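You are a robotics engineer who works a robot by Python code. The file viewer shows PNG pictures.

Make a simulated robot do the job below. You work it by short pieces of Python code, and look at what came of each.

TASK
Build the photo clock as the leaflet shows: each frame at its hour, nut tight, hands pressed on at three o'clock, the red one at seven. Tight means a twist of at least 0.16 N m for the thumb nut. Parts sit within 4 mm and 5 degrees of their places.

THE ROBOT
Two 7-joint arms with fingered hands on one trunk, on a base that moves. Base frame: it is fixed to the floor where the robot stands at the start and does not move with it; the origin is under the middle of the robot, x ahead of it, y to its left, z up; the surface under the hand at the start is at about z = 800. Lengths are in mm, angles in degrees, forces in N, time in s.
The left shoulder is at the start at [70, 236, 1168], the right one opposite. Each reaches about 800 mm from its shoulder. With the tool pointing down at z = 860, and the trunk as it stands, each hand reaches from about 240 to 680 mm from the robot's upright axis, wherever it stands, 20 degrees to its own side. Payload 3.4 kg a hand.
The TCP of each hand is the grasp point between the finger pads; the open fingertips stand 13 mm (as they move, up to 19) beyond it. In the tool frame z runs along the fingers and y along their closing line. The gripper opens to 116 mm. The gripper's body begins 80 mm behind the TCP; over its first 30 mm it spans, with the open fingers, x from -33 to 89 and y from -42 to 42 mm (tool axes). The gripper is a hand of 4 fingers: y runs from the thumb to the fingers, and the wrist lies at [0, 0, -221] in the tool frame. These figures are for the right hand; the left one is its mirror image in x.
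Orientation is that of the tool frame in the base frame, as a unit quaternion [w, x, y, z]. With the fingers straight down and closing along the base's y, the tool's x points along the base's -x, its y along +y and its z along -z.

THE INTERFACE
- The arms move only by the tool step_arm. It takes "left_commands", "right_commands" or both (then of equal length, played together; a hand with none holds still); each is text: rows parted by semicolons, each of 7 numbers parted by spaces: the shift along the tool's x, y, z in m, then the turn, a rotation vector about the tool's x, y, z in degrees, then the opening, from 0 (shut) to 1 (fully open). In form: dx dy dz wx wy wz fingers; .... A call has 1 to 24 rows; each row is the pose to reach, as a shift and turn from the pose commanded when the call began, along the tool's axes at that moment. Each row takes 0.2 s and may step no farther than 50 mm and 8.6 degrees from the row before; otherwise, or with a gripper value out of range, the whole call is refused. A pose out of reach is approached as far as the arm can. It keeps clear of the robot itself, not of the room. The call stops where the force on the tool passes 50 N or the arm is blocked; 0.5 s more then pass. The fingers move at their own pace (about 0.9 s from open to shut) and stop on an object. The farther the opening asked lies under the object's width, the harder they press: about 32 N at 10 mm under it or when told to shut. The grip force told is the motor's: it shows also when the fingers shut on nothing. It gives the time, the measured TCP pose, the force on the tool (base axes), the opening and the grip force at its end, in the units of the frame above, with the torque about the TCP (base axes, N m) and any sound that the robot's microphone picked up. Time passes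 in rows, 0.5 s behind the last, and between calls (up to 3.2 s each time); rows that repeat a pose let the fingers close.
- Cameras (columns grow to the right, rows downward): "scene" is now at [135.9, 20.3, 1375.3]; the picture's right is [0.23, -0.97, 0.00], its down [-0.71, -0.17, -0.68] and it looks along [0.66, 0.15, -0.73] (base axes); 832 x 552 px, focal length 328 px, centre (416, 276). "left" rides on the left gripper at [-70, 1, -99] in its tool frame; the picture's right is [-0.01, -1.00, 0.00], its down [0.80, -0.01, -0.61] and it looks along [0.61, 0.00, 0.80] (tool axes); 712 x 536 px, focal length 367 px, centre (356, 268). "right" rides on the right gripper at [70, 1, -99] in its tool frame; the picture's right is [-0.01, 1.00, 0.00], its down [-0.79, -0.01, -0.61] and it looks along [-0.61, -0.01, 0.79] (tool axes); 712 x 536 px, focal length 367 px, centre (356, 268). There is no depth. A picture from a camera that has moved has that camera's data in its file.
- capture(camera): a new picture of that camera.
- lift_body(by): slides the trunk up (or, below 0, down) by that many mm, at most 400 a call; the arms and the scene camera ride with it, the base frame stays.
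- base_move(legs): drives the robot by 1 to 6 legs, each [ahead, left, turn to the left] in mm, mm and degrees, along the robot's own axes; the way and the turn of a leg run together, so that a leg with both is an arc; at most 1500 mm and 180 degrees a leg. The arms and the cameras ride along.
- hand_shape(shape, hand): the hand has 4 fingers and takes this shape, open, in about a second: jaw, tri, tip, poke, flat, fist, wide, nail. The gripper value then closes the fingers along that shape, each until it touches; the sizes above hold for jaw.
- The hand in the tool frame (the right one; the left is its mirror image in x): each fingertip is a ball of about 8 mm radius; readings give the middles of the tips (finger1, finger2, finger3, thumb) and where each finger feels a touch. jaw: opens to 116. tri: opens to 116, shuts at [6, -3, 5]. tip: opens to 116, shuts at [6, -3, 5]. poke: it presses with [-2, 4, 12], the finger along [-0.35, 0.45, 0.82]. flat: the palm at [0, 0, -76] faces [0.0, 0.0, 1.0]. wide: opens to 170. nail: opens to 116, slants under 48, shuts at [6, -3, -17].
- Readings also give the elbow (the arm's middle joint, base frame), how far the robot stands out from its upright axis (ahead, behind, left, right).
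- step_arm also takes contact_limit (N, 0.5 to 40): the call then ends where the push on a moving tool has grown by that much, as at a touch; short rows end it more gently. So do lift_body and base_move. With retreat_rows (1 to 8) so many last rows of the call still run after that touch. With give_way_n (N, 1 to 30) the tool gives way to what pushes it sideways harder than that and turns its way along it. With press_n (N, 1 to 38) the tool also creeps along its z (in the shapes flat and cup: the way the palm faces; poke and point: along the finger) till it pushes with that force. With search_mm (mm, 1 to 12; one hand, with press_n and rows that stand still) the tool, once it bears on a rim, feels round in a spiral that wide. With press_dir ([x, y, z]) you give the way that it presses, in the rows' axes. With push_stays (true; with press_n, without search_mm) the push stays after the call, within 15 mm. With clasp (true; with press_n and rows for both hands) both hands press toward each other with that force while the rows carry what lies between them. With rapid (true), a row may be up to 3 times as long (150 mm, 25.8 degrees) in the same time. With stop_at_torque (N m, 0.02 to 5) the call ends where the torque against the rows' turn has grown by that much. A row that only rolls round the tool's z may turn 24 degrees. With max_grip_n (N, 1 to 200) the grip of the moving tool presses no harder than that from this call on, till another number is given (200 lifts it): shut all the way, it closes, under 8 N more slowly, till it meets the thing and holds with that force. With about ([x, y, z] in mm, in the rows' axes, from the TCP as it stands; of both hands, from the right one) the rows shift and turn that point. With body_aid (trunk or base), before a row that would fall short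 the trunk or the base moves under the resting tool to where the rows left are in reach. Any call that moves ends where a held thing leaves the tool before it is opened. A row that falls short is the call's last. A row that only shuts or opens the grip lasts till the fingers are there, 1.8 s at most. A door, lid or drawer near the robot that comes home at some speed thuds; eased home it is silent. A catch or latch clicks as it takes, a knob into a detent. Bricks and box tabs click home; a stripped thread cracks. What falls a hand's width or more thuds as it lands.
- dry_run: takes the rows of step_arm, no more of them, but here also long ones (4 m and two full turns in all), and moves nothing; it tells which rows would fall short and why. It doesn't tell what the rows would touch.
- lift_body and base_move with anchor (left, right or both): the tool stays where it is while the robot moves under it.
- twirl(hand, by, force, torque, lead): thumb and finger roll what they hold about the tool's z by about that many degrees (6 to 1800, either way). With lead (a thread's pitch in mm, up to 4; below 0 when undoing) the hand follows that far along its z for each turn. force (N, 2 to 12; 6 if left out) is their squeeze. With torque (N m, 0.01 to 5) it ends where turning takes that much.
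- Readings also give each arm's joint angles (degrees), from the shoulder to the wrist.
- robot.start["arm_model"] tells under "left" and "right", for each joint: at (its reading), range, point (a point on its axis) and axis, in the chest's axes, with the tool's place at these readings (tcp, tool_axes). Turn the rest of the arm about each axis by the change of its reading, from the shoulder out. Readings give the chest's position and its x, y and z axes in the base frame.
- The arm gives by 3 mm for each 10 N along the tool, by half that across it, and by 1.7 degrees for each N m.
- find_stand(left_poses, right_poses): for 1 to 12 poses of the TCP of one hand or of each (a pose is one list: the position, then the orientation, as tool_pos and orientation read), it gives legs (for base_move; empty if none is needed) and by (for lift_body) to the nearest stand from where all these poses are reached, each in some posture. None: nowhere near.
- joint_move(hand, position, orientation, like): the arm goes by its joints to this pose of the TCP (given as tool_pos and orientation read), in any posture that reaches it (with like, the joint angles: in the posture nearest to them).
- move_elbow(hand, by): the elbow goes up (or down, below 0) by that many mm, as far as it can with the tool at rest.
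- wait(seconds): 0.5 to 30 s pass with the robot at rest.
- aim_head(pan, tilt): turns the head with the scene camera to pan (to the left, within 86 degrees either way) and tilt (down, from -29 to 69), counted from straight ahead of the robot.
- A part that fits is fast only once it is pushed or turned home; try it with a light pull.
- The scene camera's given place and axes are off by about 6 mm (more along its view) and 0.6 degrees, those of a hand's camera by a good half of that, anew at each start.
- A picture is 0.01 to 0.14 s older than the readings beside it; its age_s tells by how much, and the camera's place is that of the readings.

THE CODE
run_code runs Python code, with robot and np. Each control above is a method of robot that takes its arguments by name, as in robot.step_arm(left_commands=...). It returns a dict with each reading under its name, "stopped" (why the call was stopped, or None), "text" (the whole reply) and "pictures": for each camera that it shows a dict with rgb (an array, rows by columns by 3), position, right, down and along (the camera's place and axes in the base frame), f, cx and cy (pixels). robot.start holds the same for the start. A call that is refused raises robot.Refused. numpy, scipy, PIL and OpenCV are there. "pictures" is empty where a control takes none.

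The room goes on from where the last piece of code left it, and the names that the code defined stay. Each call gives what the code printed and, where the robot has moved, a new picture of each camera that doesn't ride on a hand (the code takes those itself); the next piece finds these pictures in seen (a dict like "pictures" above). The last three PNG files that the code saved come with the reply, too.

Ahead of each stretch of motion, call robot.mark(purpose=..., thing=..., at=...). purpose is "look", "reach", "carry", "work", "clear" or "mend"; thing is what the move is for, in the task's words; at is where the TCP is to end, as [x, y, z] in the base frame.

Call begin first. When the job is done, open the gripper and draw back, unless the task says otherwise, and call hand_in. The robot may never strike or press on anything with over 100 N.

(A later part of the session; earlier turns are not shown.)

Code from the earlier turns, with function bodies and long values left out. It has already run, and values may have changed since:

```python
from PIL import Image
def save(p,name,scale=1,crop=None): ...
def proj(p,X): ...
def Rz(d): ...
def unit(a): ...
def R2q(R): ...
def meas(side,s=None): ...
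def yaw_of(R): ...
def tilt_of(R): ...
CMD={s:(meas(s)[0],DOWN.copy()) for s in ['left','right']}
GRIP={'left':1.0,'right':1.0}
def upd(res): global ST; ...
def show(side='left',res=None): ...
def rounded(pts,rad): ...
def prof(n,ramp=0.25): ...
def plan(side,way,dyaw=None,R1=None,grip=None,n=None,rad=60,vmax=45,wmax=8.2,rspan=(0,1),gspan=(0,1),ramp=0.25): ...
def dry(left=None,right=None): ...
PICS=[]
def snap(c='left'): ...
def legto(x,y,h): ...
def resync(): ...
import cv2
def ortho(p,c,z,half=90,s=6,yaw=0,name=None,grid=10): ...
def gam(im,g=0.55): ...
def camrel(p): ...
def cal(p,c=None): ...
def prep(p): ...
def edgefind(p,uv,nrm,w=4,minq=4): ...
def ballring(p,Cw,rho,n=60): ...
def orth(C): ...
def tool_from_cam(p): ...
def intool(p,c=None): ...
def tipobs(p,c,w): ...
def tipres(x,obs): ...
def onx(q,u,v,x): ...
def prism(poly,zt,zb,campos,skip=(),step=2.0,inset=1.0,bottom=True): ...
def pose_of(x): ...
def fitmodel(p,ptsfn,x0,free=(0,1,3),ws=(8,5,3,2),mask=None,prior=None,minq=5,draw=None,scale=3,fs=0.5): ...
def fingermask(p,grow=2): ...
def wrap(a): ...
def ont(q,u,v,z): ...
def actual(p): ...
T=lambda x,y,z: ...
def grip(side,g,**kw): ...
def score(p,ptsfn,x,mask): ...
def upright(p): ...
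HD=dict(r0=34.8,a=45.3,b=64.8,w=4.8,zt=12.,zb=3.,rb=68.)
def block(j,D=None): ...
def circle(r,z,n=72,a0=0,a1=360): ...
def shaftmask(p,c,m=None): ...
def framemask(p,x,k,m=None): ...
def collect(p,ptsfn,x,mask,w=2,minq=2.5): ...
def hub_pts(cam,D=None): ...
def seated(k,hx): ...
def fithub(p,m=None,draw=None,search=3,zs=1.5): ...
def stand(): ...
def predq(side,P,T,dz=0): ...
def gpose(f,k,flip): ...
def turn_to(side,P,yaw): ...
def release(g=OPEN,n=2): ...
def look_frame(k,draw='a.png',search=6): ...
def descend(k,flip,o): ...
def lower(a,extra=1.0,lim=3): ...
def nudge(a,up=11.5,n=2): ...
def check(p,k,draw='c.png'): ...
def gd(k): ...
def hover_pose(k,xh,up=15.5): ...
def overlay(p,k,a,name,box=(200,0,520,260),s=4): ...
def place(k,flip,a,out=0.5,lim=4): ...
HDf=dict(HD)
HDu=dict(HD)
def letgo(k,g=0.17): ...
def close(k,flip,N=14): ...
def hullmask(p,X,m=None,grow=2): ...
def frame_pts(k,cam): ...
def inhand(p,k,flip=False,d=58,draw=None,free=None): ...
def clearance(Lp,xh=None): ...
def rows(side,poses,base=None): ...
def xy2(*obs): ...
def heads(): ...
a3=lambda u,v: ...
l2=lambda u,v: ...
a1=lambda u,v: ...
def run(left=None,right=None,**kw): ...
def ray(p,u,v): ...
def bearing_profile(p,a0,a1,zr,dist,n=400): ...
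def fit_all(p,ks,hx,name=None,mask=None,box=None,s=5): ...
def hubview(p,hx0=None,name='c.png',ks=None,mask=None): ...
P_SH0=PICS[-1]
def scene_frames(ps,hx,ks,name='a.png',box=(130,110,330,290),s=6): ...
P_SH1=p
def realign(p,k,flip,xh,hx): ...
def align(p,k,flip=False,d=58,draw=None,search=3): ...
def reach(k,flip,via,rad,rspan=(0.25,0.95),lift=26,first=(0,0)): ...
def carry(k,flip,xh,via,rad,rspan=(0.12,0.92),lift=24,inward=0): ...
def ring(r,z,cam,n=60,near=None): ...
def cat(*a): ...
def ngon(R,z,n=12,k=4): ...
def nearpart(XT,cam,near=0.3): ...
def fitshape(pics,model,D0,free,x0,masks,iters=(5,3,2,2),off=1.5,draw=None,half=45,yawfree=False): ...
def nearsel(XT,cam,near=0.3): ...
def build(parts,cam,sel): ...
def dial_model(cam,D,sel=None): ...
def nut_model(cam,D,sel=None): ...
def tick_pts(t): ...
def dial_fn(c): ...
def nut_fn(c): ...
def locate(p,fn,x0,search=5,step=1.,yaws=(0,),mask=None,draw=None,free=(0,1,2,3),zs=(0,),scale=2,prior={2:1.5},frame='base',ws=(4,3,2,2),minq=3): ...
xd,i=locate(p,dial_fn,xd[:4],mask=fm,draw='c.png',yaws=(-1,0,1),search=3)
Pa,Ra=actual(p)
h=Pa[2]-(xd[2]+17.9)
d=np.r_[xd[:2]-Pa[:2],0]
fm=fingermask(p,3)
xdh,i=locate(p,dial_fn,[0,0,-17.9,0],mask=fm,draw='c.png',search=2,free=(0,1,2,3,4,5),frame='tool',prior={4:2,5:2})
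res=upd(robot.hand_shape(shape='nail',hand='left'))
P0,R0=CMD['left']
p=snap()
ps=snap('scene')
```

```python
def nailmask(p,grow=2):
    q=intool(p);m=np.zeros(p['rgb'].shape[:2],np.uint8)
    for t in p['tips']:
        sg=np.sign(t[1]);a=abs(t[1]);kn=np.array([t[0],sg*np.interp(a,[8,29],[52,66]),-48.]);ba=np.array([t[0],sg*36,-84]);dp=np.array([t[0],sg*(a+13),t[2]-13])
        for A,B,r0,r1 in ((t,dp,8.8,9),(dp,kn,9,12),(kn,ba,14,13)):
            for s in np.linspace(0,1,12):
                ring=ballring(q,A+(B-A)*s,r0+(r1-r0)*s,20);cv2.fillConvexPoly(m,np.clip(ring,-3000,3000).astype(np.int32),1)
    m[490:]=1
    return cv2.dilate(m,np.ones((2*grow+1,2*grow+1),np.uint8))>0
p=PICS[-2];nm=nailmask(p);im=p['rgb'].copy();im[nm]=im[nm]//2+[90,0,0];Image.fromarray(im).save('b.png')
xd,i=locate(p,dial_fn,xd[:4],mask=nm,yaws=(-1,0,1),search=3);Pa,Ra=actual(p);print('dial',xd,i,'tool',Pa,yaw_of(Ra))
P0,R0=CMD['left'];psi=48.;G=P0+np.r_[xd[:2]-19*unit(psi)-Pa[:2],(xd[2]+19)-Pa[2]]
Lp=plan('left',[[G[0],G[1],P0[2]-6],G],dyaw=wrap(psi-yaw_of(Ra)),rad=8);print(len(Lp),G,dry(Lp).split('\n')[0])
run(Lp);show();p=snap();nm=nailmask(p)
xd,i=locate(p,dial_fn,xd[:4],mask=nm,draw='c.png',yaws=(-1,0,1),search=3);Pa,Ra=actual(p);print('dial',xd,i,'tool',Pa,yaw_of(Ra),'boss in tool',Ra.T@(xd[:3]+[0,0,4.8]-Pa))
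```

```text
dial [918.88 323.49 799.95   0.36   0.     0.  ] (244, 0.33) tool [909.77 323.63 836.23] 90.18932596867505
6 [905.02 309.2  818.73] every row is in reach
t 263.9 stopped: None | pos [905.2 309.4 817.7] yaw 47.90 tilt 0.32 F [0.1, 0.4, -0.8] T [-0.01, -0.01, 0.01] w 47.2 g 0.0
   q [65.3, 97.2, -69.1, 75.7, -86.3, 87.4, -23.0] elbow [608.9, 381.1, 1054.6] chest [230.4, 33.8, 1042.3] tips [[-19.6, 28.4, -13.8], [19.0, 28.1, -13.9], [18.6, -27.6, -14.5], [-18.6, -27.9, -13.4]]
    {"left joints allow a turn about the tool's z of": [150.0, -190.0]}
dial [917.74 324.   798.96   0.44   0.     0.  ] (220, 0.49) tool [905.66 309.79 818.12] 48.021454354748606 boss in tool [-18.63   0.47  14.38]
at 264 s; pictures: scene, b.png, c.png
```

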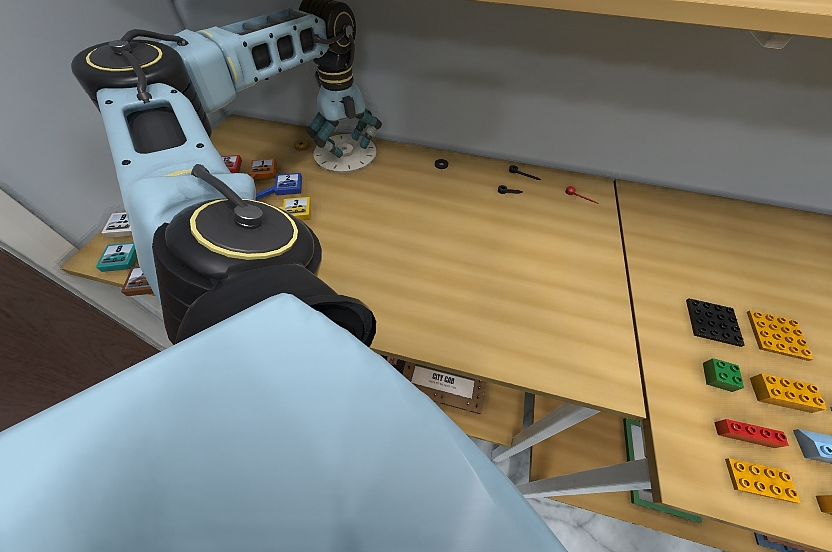

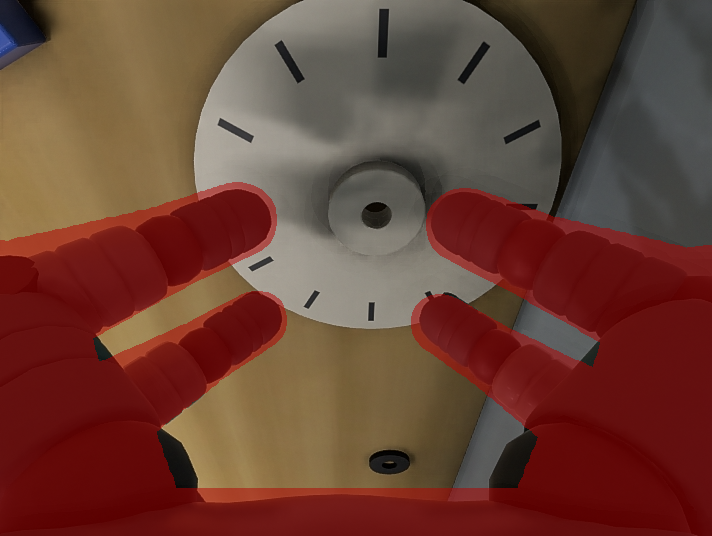

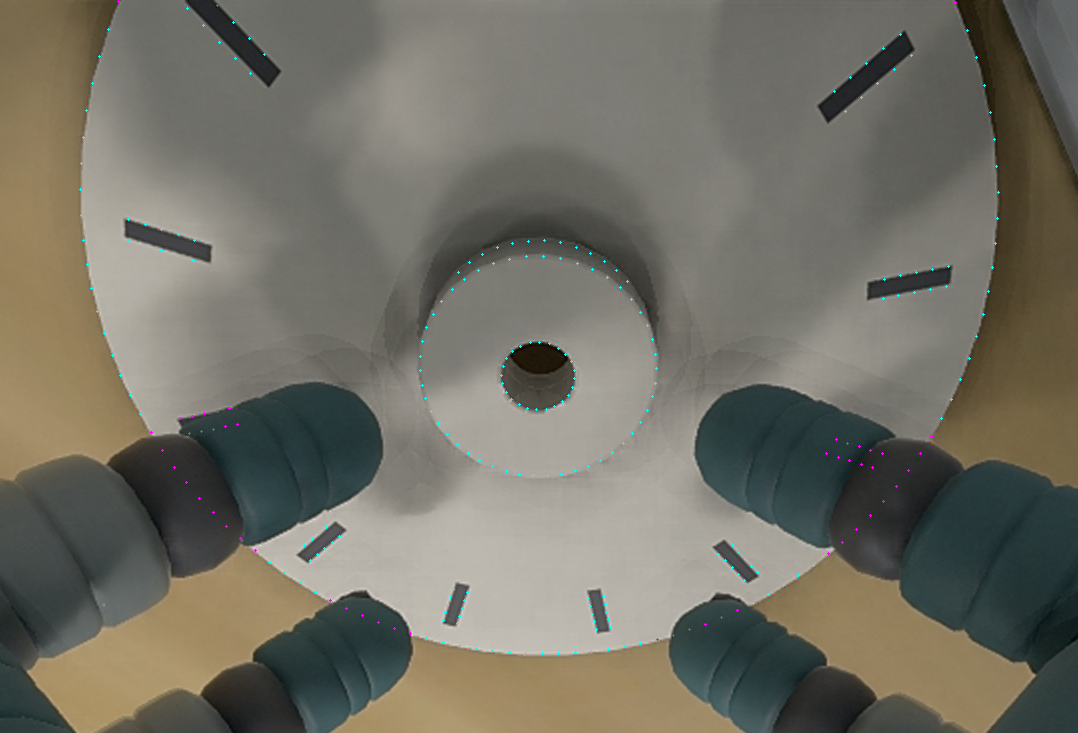

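```python
P0,R0=CMD['left'];d=Ra@np.array([0.4,0.3,0])
res=run([(P0+d-[0,0,z],R0,0.40) for z in (5,10,14,16.5,18.5,20,21.5)],contact_limit=2.5);show()
p=snap();nm=nailmask(p)
xdh,i=locate(p,dial_fn,[19,0,0,-47.6],mask=nm,draw='c.png',search=2,zs=(-2,-1,0,1,2),free=(0,1,2,3),frame='tool',prior={});print('in hand',xdh,i)
```

```text
STOPPED stopped in row 7 (left hand): the force on the tool changed by as much as was asked; the commanded pose now lies on the row's line, as far along as the tool got
t 265.9 stopped: stopped in row 7 (left hand): the force on the tool changed by as much as was asked; the commanded pose now lies on the row's line, as far along as the tool got | pos [904.5 308.6 800.2] yaw 48.01 tilt 0.26 F [-0.4, 0.1, -0.3] T [0.01, -0.01, 0.0] w 46.7 g 0.0
   q [63.7, 97.2, -71.1, 76.0, -85.1, 83.9, -22.8] elbow [606.3, 383.8, 1053.4] chest [230.3, 33.9, 1042.3] tips [[-19.6, 28.4, -13.8], [19.0, 28.1, -13.9], [18.6, -27.6, -14.5], [-18.6, -27.9, -13.4]]
    {'left_touch': [None, None, None, [-23.0, -28.2, -4.0]], "left joints allow a turn about the tool's z of": [140.0, -190.0], 'stopped in row 7 (left hand)': "the force on the tool changed by as much as was asked; the commanded pose now lies on the row's line, as far along as the tool got"}
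in hand [ 19.74  -0.15  -0.96 -47.68   0.     0.  ] (201, 0.64)
at 266 s; pictures: scene, c.png
```

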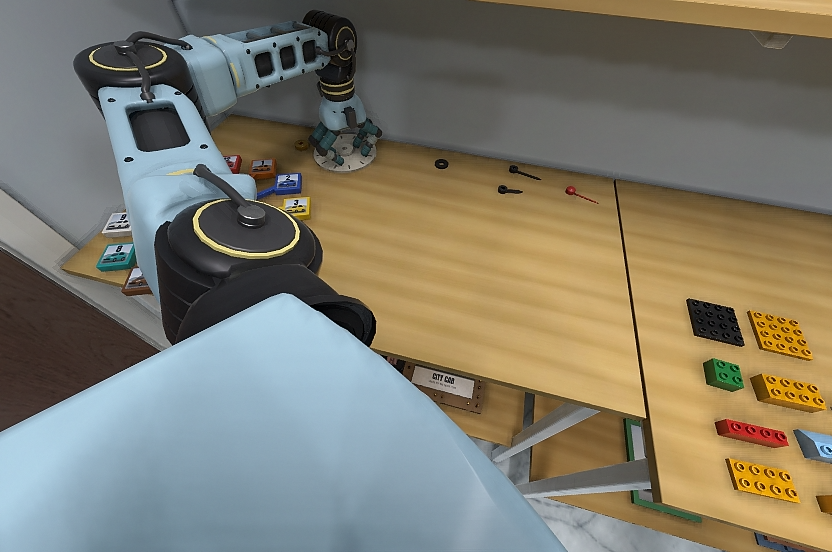

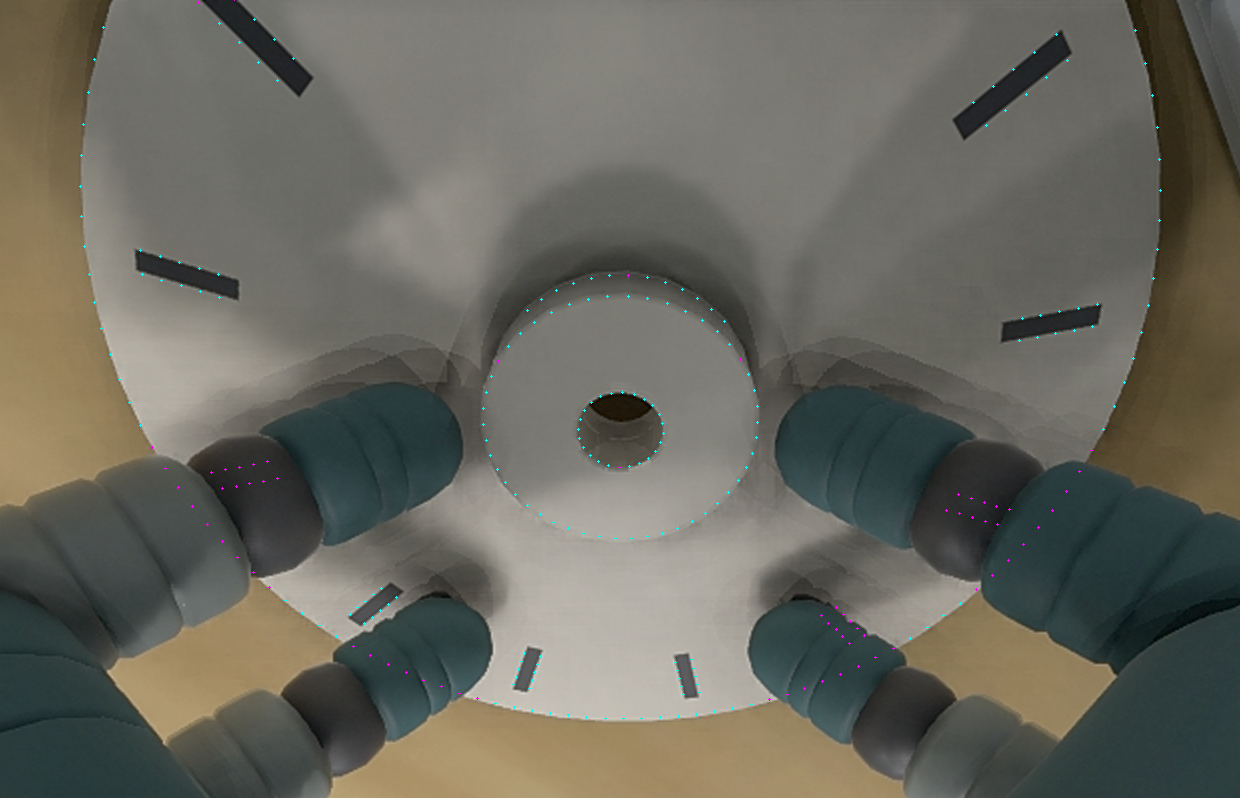

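```python
CMD['left']=(np.r_[(P0+d)[:2],meas('left')[0][2]],R0);P0,R0=CMD['left']
res=run([(P0,R0,0.0)]*4,max_grip_n=6,press_n=3);show();CMD['left']=(np.r_[P0[:2],CMD['left'][0][2]],R0)
p=snap();nm=nailmask(p)
xdh,i=locate(p,dial_fn,[19,0,0,-47.6],mask=nm,draw='c.png',search=2,zs=(-2,-1,0,1,2),free=(0,1,2,3),frame='tool',prior={});print('in hand',xdh,i)
```

```text
t 268.2 stopped: None | pos [903.7 309.7 799.9] yaw 48.01 tilt 0.23 F [-1.2, 0.4, 2.6] T [0.04, 0.02, 0.02] w 19.2 g 5.4
   q [63.6, 97.1, -71.1, 75.9, -85.2, 83.8, -22.8] elbow [611.3, 382.5, 1052.8] chest [229.9, 33.8, 1042.3] tips [[-18.3, 20.3, -17.5], [19.1, 6.9, -18.9], [19.1, -6.5, -19.0], [-19.0, -21.7, -18.0]]
    {'left_mean force': [-0.84, 0.01, 2.24], 'left_touch': [[-19.3, 18.1, -12.8], None, None, [-18.7, -17.4, -13.4]], 'right_mean force': [-0.21, 0.07, -0.1], "left joints allow a turn about the tool's z of": [140.0, -190.0]}
in hand [ 19.94  -0.09  -0.25 -47.89   0.     0.  ] (165, 0.68)
at 268 s; pictures: scene, c.png
```

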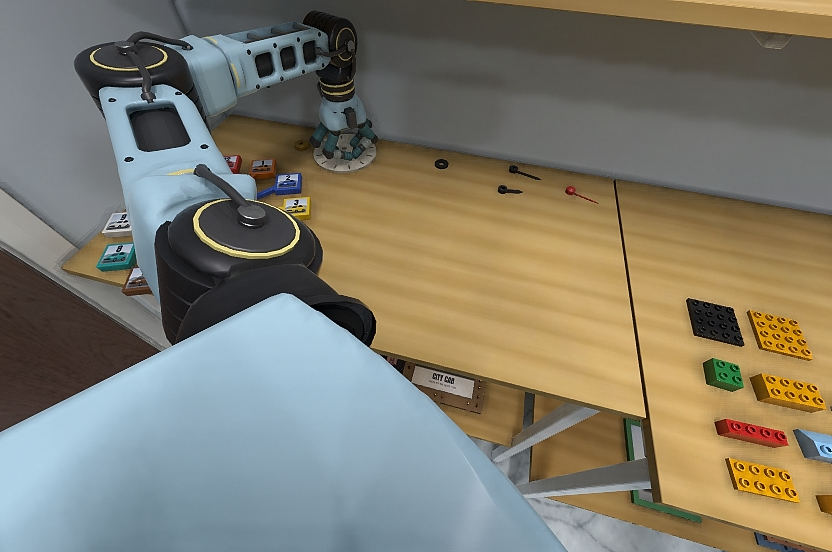

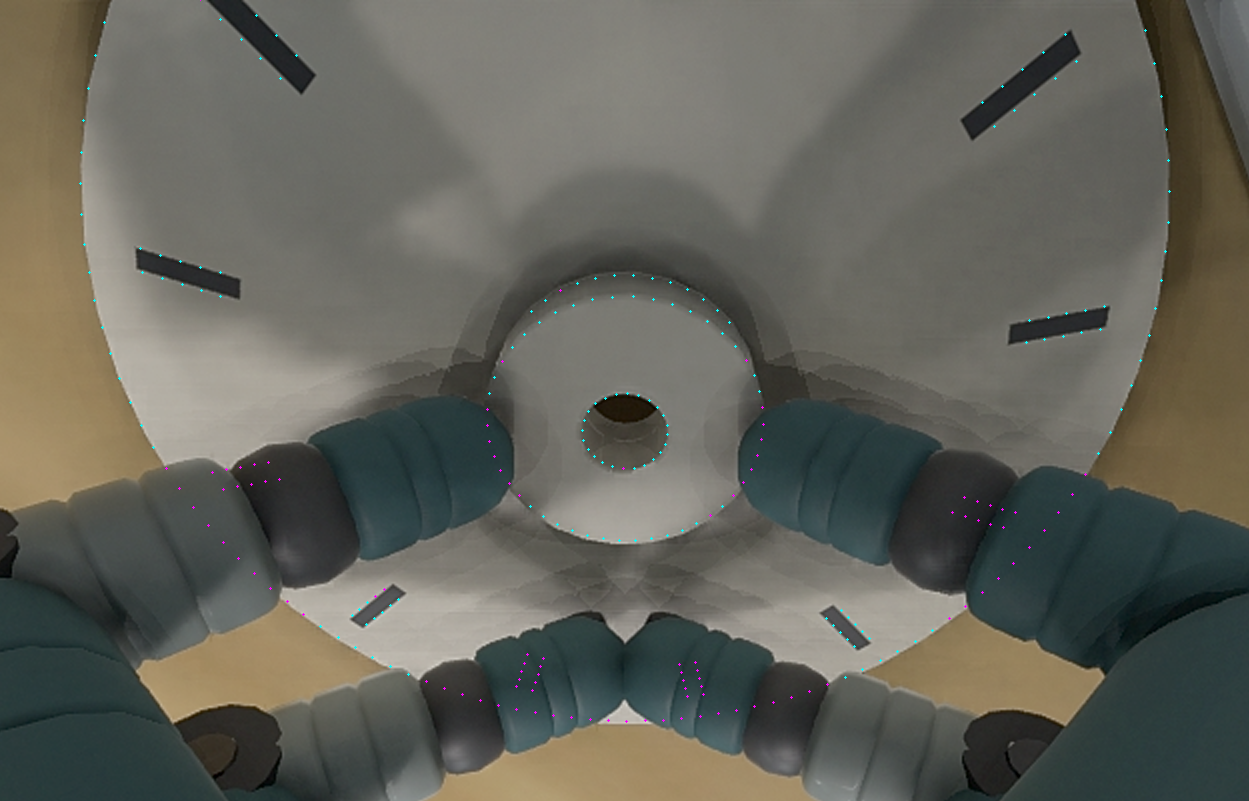

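```python
P0,R0=CMD['left']
res=run([(P0,R0,0.0)]*2,max_grip_n=12);show()
p=snap();nm=nailmask(p)
xdh,i=locate(p,dial_fn,[19,0,0,-47.6],mask=nm,draw='c.png',search=2,zs=(-2,-1,0,1,2),free=(0,1,2,3),frame='tool',prior={});print('in hand',xdh,i)
```

```text
t 269.3 stopped: None | pos [903.6 309.2 802. ] yaw 48.05 tilt 0.23 F [-1.3, -0.1, 4.3] T [0.09, -0.09, 0.01] w 16.8 g 12.0
   q [63.6, 97.1, -71.0, 76.0, -85.3, 83.9, -22.7] elbow [611.3, 382.5, 1052.8] chest [228.5, 32.7, 1041.2] tips [[-18.1, 19.4, -17.1], [18.7, 6.8, -17.9], [18.7, -5.7, -17.6], [-19.2, -19.8, -19.4]]
    {'left_mean force': [-0.82, 0.38, 3.75], 'left_touch': [[-21.0, 17.6, -9.8], None, None, [-18.9, -18.2, -11.2]], 'right_mean force': [0.06, -0.02, -0.09], "left joints allow a turn about the tool's z of": [140.0, -190.0]}
in hand [ 20.21  -0.14  -1.6  -47.93   0.     0.  ] (162, 0.57)
at 269 s; pictures: scene, c.png
```

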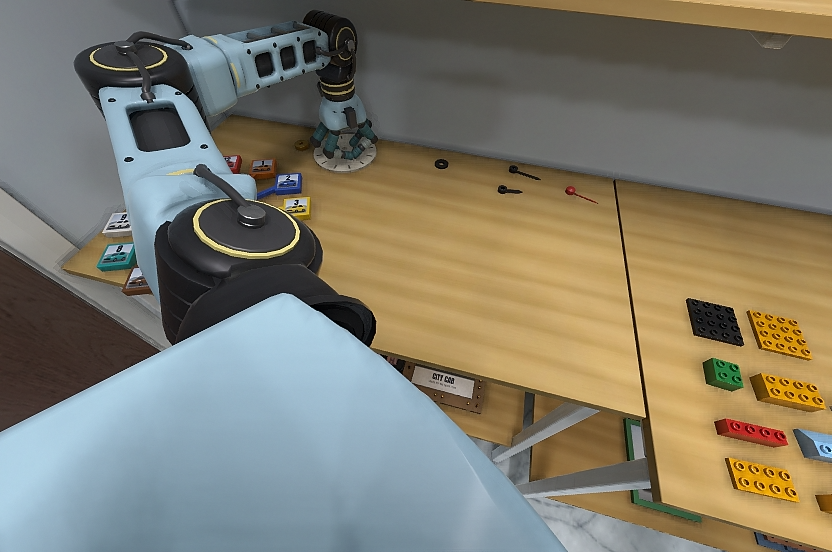

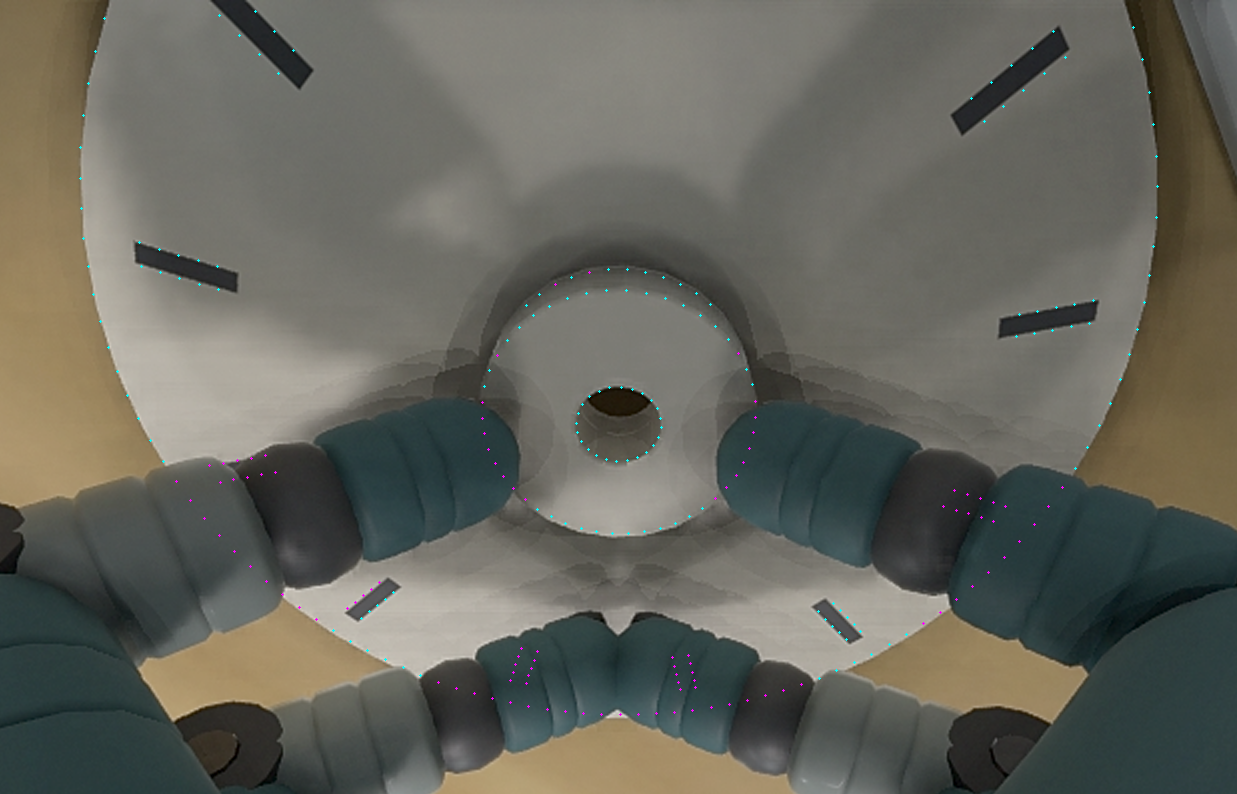

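```python
P0,R0=CMD['left']
robot.mark(purpose="carry",thing="dial",at=[650.,463.,814.])
res=run([(P0+[0,0,3],R0,0.0),(P0+[0,0,7],R0,0.0),(P0+[0,0,11],R0,0.0)]);show()
p=snap();nm=nailmask(p)
xdh,i=locate(p,dial_fn,[19.5,0,-5,-47.6],mask=nm,draw='c.png',search=2,zs=np.arange(-7,6),free=(0,1,2,3,4,5),frame='tool',prior={4:3,5:3});print('in hand',xdh,i)
```

```text
t 270.6 stopped: None | pos [905.9 309.2 809.5] yaw 48.01 tilt 0.41 F [0.0, -0.2, -0.1] T [-0.01, 0.02, 0.0] w 16.0 g 9.8
   q [64.1, 97.1, -69.8, 75.7, -85.6, 85.6, -23.0] elbow [607.6, 382.1, 1052.8] chest [230.1, 34.0, 1041.1] tips [[-18.1, 19.4, -17.1], [18.7, 6.8, -17.9], [18.7, -5.7, -17.6], [-19.0, -19.6, -17.8]]
    {'left_touch': [[-20.7, 17.8, -9.2], None, None, [-18.2, -18.4, -9.5]], "left joints allow a turn about the tool's z of": [140.0, -190.0]}
in hand [ 20.54  -0.51  -2.4  -48.37  -0.1    0.48] (161, 0.4)
at 271 s; pictures: scene, c.png
```

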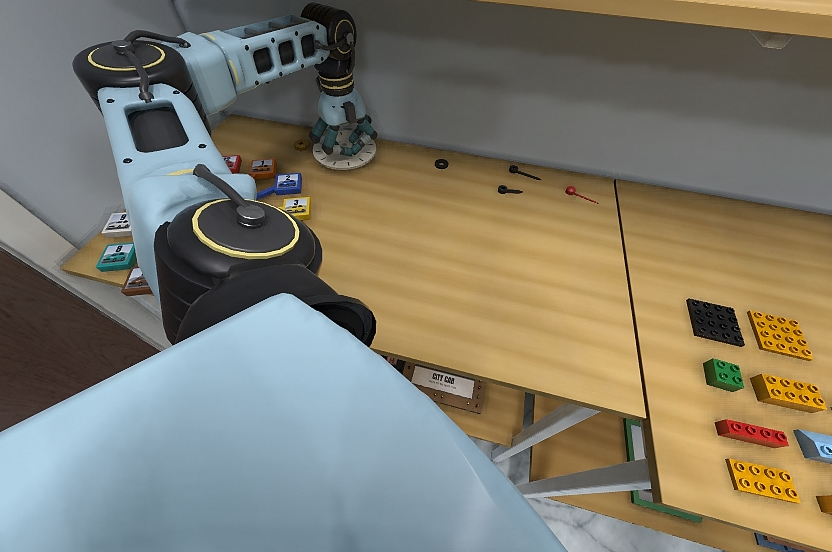

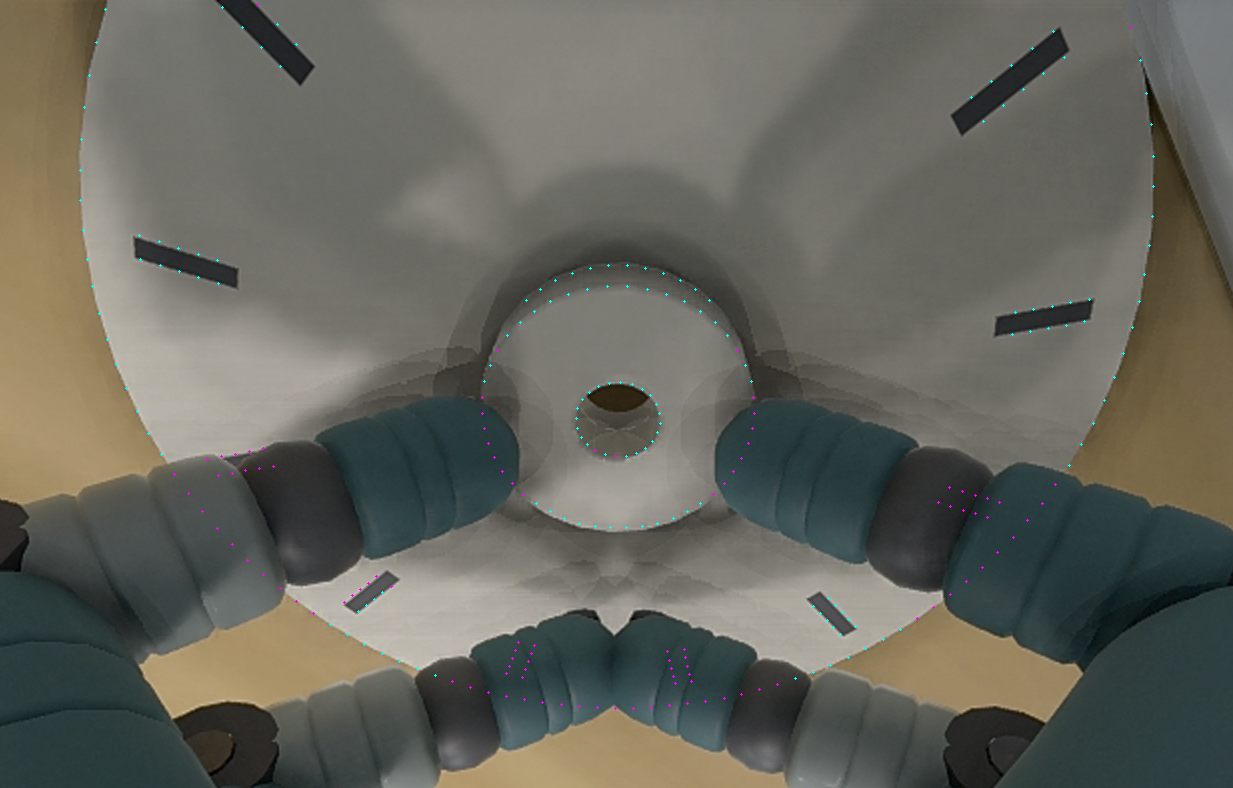

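```python
p0=PICS[-1]
res=upd(robot.wait(seconds=2));show()
p=snap();nm=nailmask(p)
x2,i=locate(p,dial_fn,xdh,mask=nm,search=0,free=(0,1,2,3,4,5),frame='tool',prior={4:3,5:3});print('in hand',xdh,x2,i)
ps=snap('scene');Image.fromarray(cv2.resize(gam(ps['rgb'],.7)[90:190,290:400],None,fx=8,fy=8,interpolation=cv2.INTER_CUBIC)).save('b.png')
Image.fromarray(cv2.resize(gam(p['rgb'],.5)[150:400,230:480],None,fx=4,fy=4,interpolation=cv2.INTER_CUBIC)).save('a.png')
```

```text
t 272.6 stopped: None | pos [905.9 309.2 809.8] yaw 48.01 tilt 0.26 F [0.1, -0.3, -1.1] T [0.0, 0.02, -0.02] w 15.7 g 11.7
   q [64.1, 97.2, -69.7, 75.7, -85.6, 85.7, -23.0] elbow [607.6, 382.1, 1052.8] chest [230.0, 34.0, 1041.1] tips [[-18.1, 19.4, -17.1], [18.4, 4.9, -18.3], [19.2, -4.8, -18.5], [-19.0, -19.6, -17.8]]
    {'left_mean force': [0.1, -0.05, -0.79], 'left_touch': [[-20.8, 18.4, -8.4], None, None, [-19.3, -17.6, -9.9]], 'right_mean force': [0.21, 0.15, 0.12]}
in hand [ 20.54  -0.51  -2.4  -48.37  -0.1    0.48] [ 20.53  -0.35  -2.39 -48.38  -0.55   0.14] (164, 0.41)
at 273 s; pictures: scene, b.png, a.png
```

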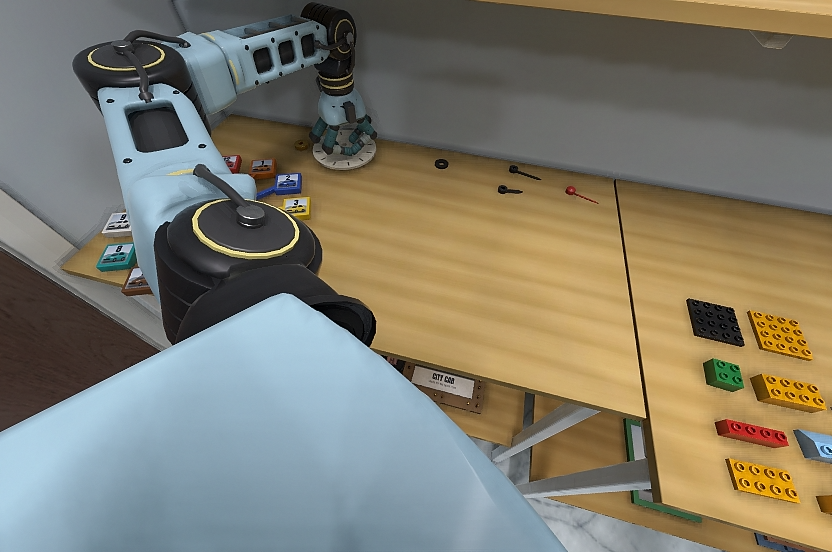

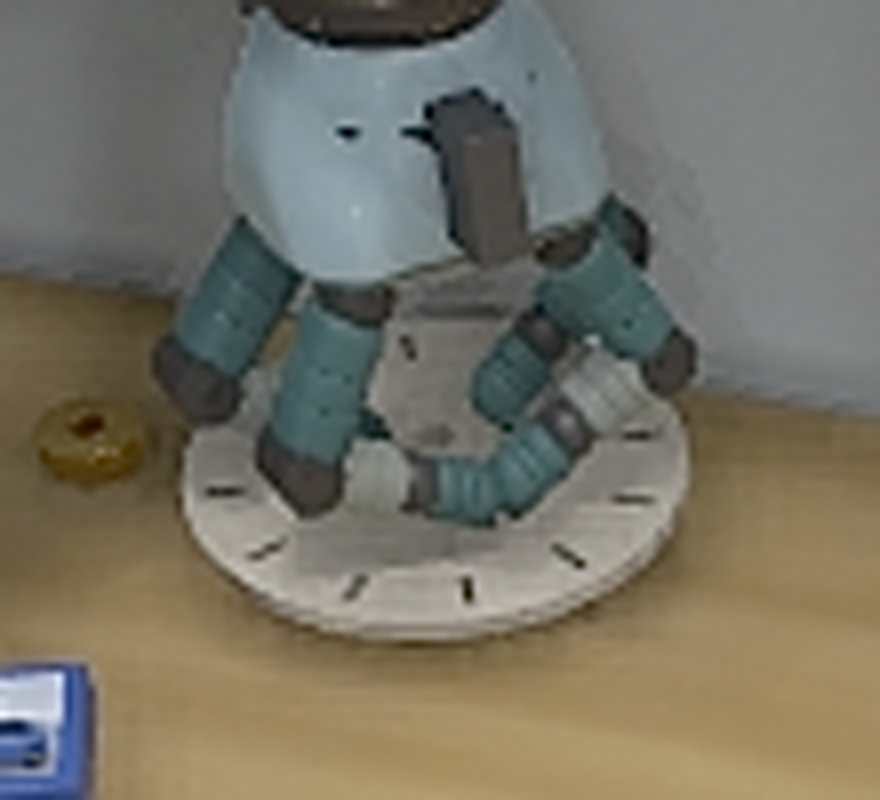

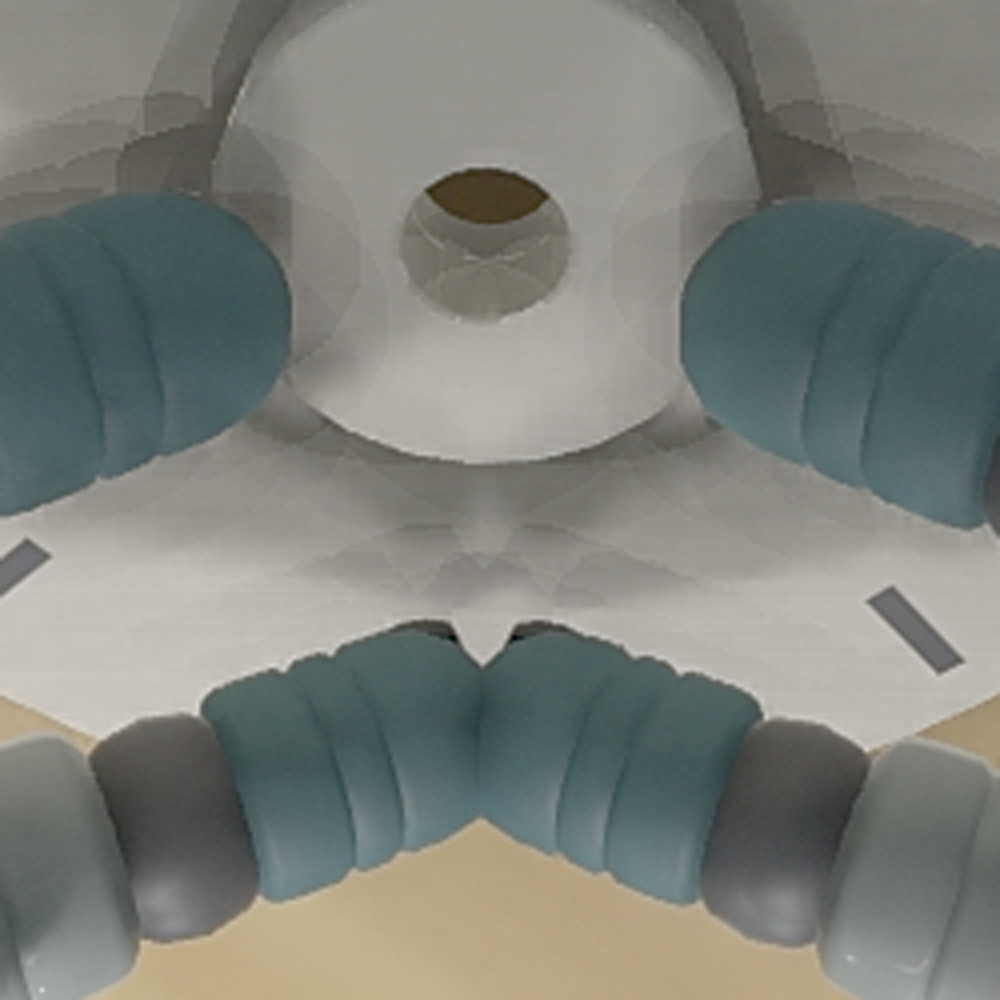

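```python
xdh=x2;HUBX=np.array([664.5,477.5,800,23.05])
P0,R0=CMD['left'];psi=-xdh[3]+HUBX[3]-30
Lp=plan('left',[[P0[0]-6,P0[1],834],[745,325,836],[700,372,877]],dyaw=wrap(psi-yaw_of(meas('left')[1])),rad=30,vmax=28,ramp=0.3)
print(len(Lp),psi,dry(Lp).split('\n')[0],clearance(Lp)[0])
robot.mark(purpose="carry",thing="dial",at=[649.,464.,814.])
run(Lp);show()
p=snap();nm=nailmask(p)
x2,i=locate(p,dial_fn,xdh,mask=nm,search=1,free=(0,1,2,3,4,5),frame='tool',prior={4:3,5:3});print('in hand',x2,i);save(p,'a.png',1.5)
```

```text
11 41.43429146259734 every row is in reach shaft 50 shelf 17 ymax 460
t 275.4 stopped: None | pos [698.5 371.  875.1] yaw 41.58 tilt 0.11 F [-0.1, 0.1, -0.9] T [-0.01, 0.02, -0.03] w 15.6 g 11.9
   q [71.3, 145.2, -75.5, 120.6, -75.0, 85.1, -31.7] elbow [400.4, 432.0, 1116.7] chest [229.9, 33.7, 1041.7] tips [[-18.1, 19.4, -17.1], [18.4, 4.9, -18.3], [19.2, -4.8, -18.5], [-19.0, -19.6, -17.8]]
    {'left_touch': [[-22.0, 17.7, -8.6], None, None, [-19.1, -17.6, -9.1]], "left joints allow a turn about the tool's z of": [140.0, -200.0]}
in hand [ 20.67  -0.28  -2.42 -48.61  -0.72   0.01] (163, 0.45)
at 275 s; pictures: scene, a.png
```

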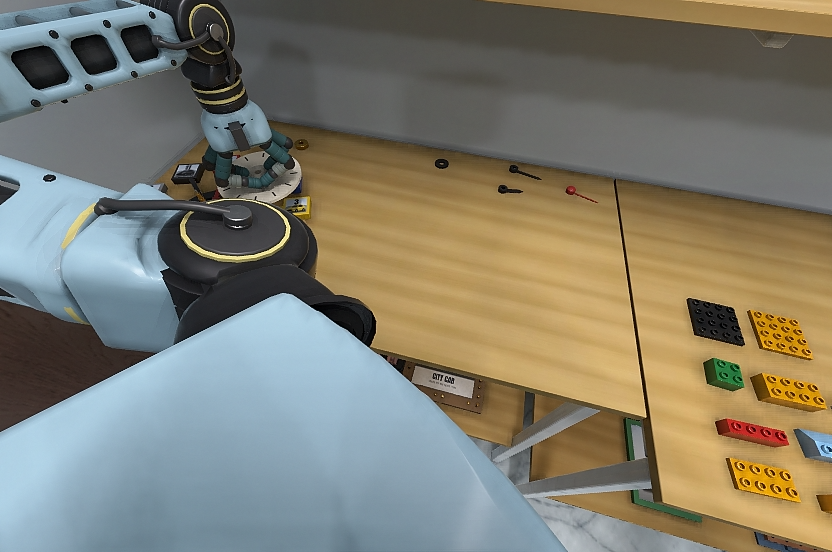

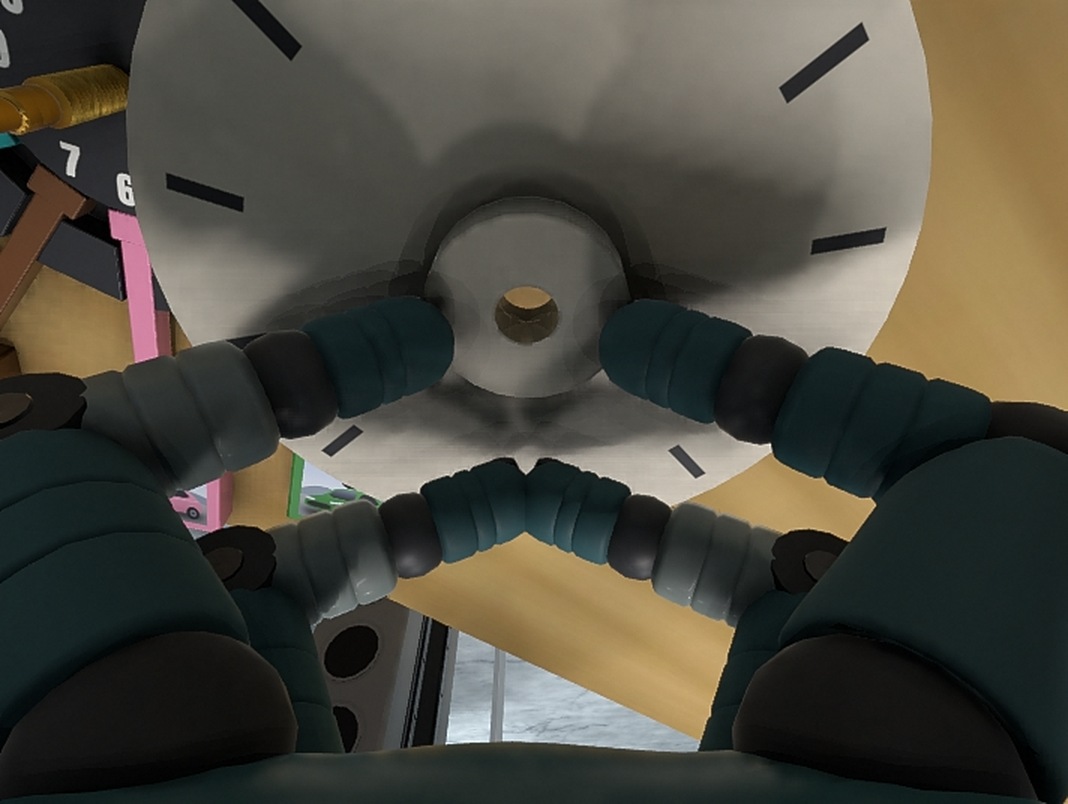

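```python
P_D1=PICS[-1]
def side_view(p,c,zr=(808,872),hw=9,s=12):
    """the vertical plane through c that faces the camera"""
    pc=cal(p);d=pc['position'][:2]-c[:2];d/=np.linalg.norm(d);t=np.array([-d[1],d[0]])
    Z=np.arange(zr[1],zr[0],-1/s);U=np.arange(-hw,hw,1/s)
    X=np.stack(np.broadcast_arrays(c[0]+U[None]*t[0],c[1]+U[None]*t[1],Z[:,None]),-1)
    uv=proj(pc,X.reshape(-1,3)).reshape(len(Z),len(U),2).astype(np.float32)
    im=gam(cv2.remap(p['rgb'],uv[...,0]-.5,uv[...,1]-.5,cv2.INTER_CUBIC),.65).copy()
    for z in range(int(zr[0]),int(zr[1])):
        y=int((zr[1]-z)*s);cv2.line(im,(0,y),(12 if z%5==0 else 5,y),(255,255,255),1)
        if z%5==0: cv2.putText(im,str(z),(14,y+4),0,.4,(255,255,255),1)
    for u in range(-8,9): cv2.line(im,(int((u+hw)*s),0),(int((u+hw)*s),12 if u%5==0 else 5),(255,255,255),1)
    return im
ims=[]
for p in [PICS[i] for i in (76,78)]+[P_SH0,PICS[P_SH0['id']+1],P_SH1]:
    prep(p);pc=cal(p);HD.update(HDu if p['id'] in (76,78) else HDf)
    h0=np.array([666.3,494.5,800,19.3]) if p['id']<P_SH1['id'] else np.array([665.5,480,800,23.])
    h,i=locate(p,hub_pts,h0,search=3,zs=(-1.5,0,1.5),mask=fingermask(p) if p['id'] in (76,78) else None,ws=(3,2,2));print(p['id'],h,i)
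    ims.append(side_view(p,h,zr=(808+h[2]-800,872+h[2]-800))[:760] if False else side_view(dict(p),h,zr=(808,872))[:760]);
Image.fromarray(np.hstack(ims+[side_view(P_D1,HUBX)[:760]])).save('a.png')
```

```text
76 [666.9  492.59 799.64  19.31   0.     0.  ] (163, 0.32)
78 [666.64 494.19 801.12  18.98   0.     0.  ] (179, 0.37)
82 [666.11 493.46 799.24  19.22   0.     0.  ] (377, 0.51)
83 [665.76 495.09 798.31  19.13   0.     0.  ] (378, 0.47)
90 [665.67 480.4  798.57  22.97   0.     0.  ] (377, 0.43)
at 275 s; pictures: a.png
```

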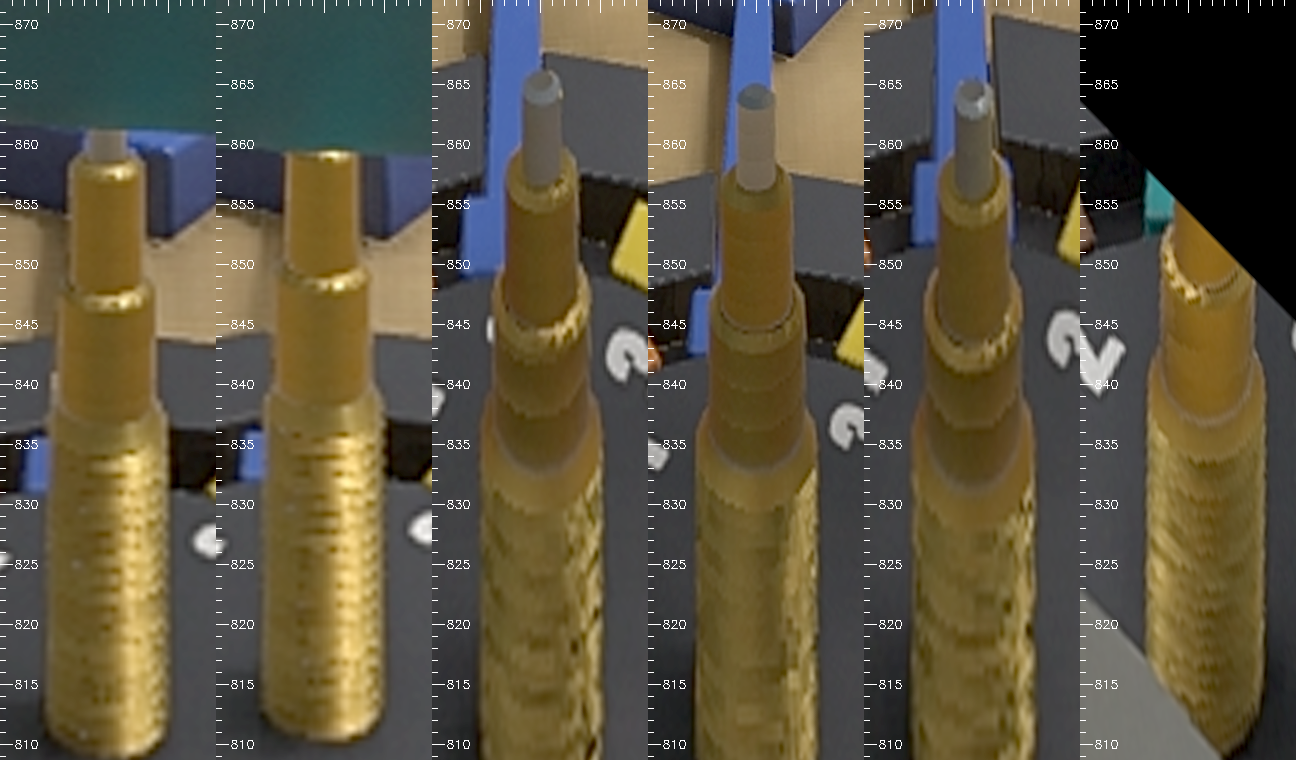

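```python
SEG=[(5.0,13,37),(4.0,41,47.5),(3.0,50,57.5),(1.5,60,64.5)]
def shaft_sil(cam,zmin=0,zmax=99,step=1.0):
    d=np.linalg.norm(cam[:2]);u=cam[:2]/d;v=np.array([-u[1],u[0]]);X=[]
    for r,z0,z1 in SEG:
        c=r/d;s=np.sqrt(1-c*c)
        for z in np.arange(z0,z1+.01,step):
            if zmin<=z<=zmax: X+=[[*(r*(c*u+sg*s*v)),z] for sg in (-1,1)]
    X=np.array(X).reshape(-1,3);return X,np.tile([0,0,1.],(len(X),1))
p=P_D1;nm=nailmask(p);t,R=pose_of(x2);m=hullmask(upright(p),np.vstack([circle(68.5,0,48)[0],circle(68.5,5,48)[0]])@R.T+t,nm)
HD.update(HDf)
fn=lambda c:cat(hub_pts(c),shaft_sil(c))
for zf in (False,True):
    h,i=locate(p,fn,HUBX,search=4,step=.5,mask=m,draw='b.png',scale=3,free=(0,1,2) if zf else (0,1),ws=(3,2,2));print(h,i)
Pa,Ra=actual(p);print(Pa,yaw_of(Ra),CMD['left'][0])
P0,R0=CMD['left']
G=P0+np.r_[h[:2]-(Pa+Rz(yaw_of(Ra))@np.r_[x2[:2],0])[:2],0]
Lp=plan('left',[G,G-[0,0,62]],rad=3,vmax=25);print(G,dry(Lp)[:500]);print(predq('left',G,R0,0),predq('left',G,R0,80),predq('left',G-[0,0,60],R0,80))
```

```text
[663.98 479.72 800.    23.05   0.     0.  ] (99, 0.32)
[663.44 480.1  799.29  23.05   0.     0.  ] (94, 0.27)
[699.1  372.37 875.48] 41.50527242739777 [700. 372. 877.]
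[648.68 466.25 877.  ] left hand would fall short: row 4, 5, 6, 7, 8, 9 (row 4: joint 2, 6 at its end (1 is at the shoulder); short by 8.0 mm and 0.0 degrees; another posture of the arm reaches the last pose; with body_aid the robot looks for a place from which the rows are in reach)
left fingertips at the last pose, as now bent (base frame): [[650.0, 495.0, 833.0], [631.0, 458.0, 833.0], [638.0, 451.0, 833.0], [677.0, 465.0, 833.0]]
None None (array([ -66,   26,   91,  113, -106,  109,  -52]), array([360, 421, 946]))
at 275 s; pictures: scene, b.png
```

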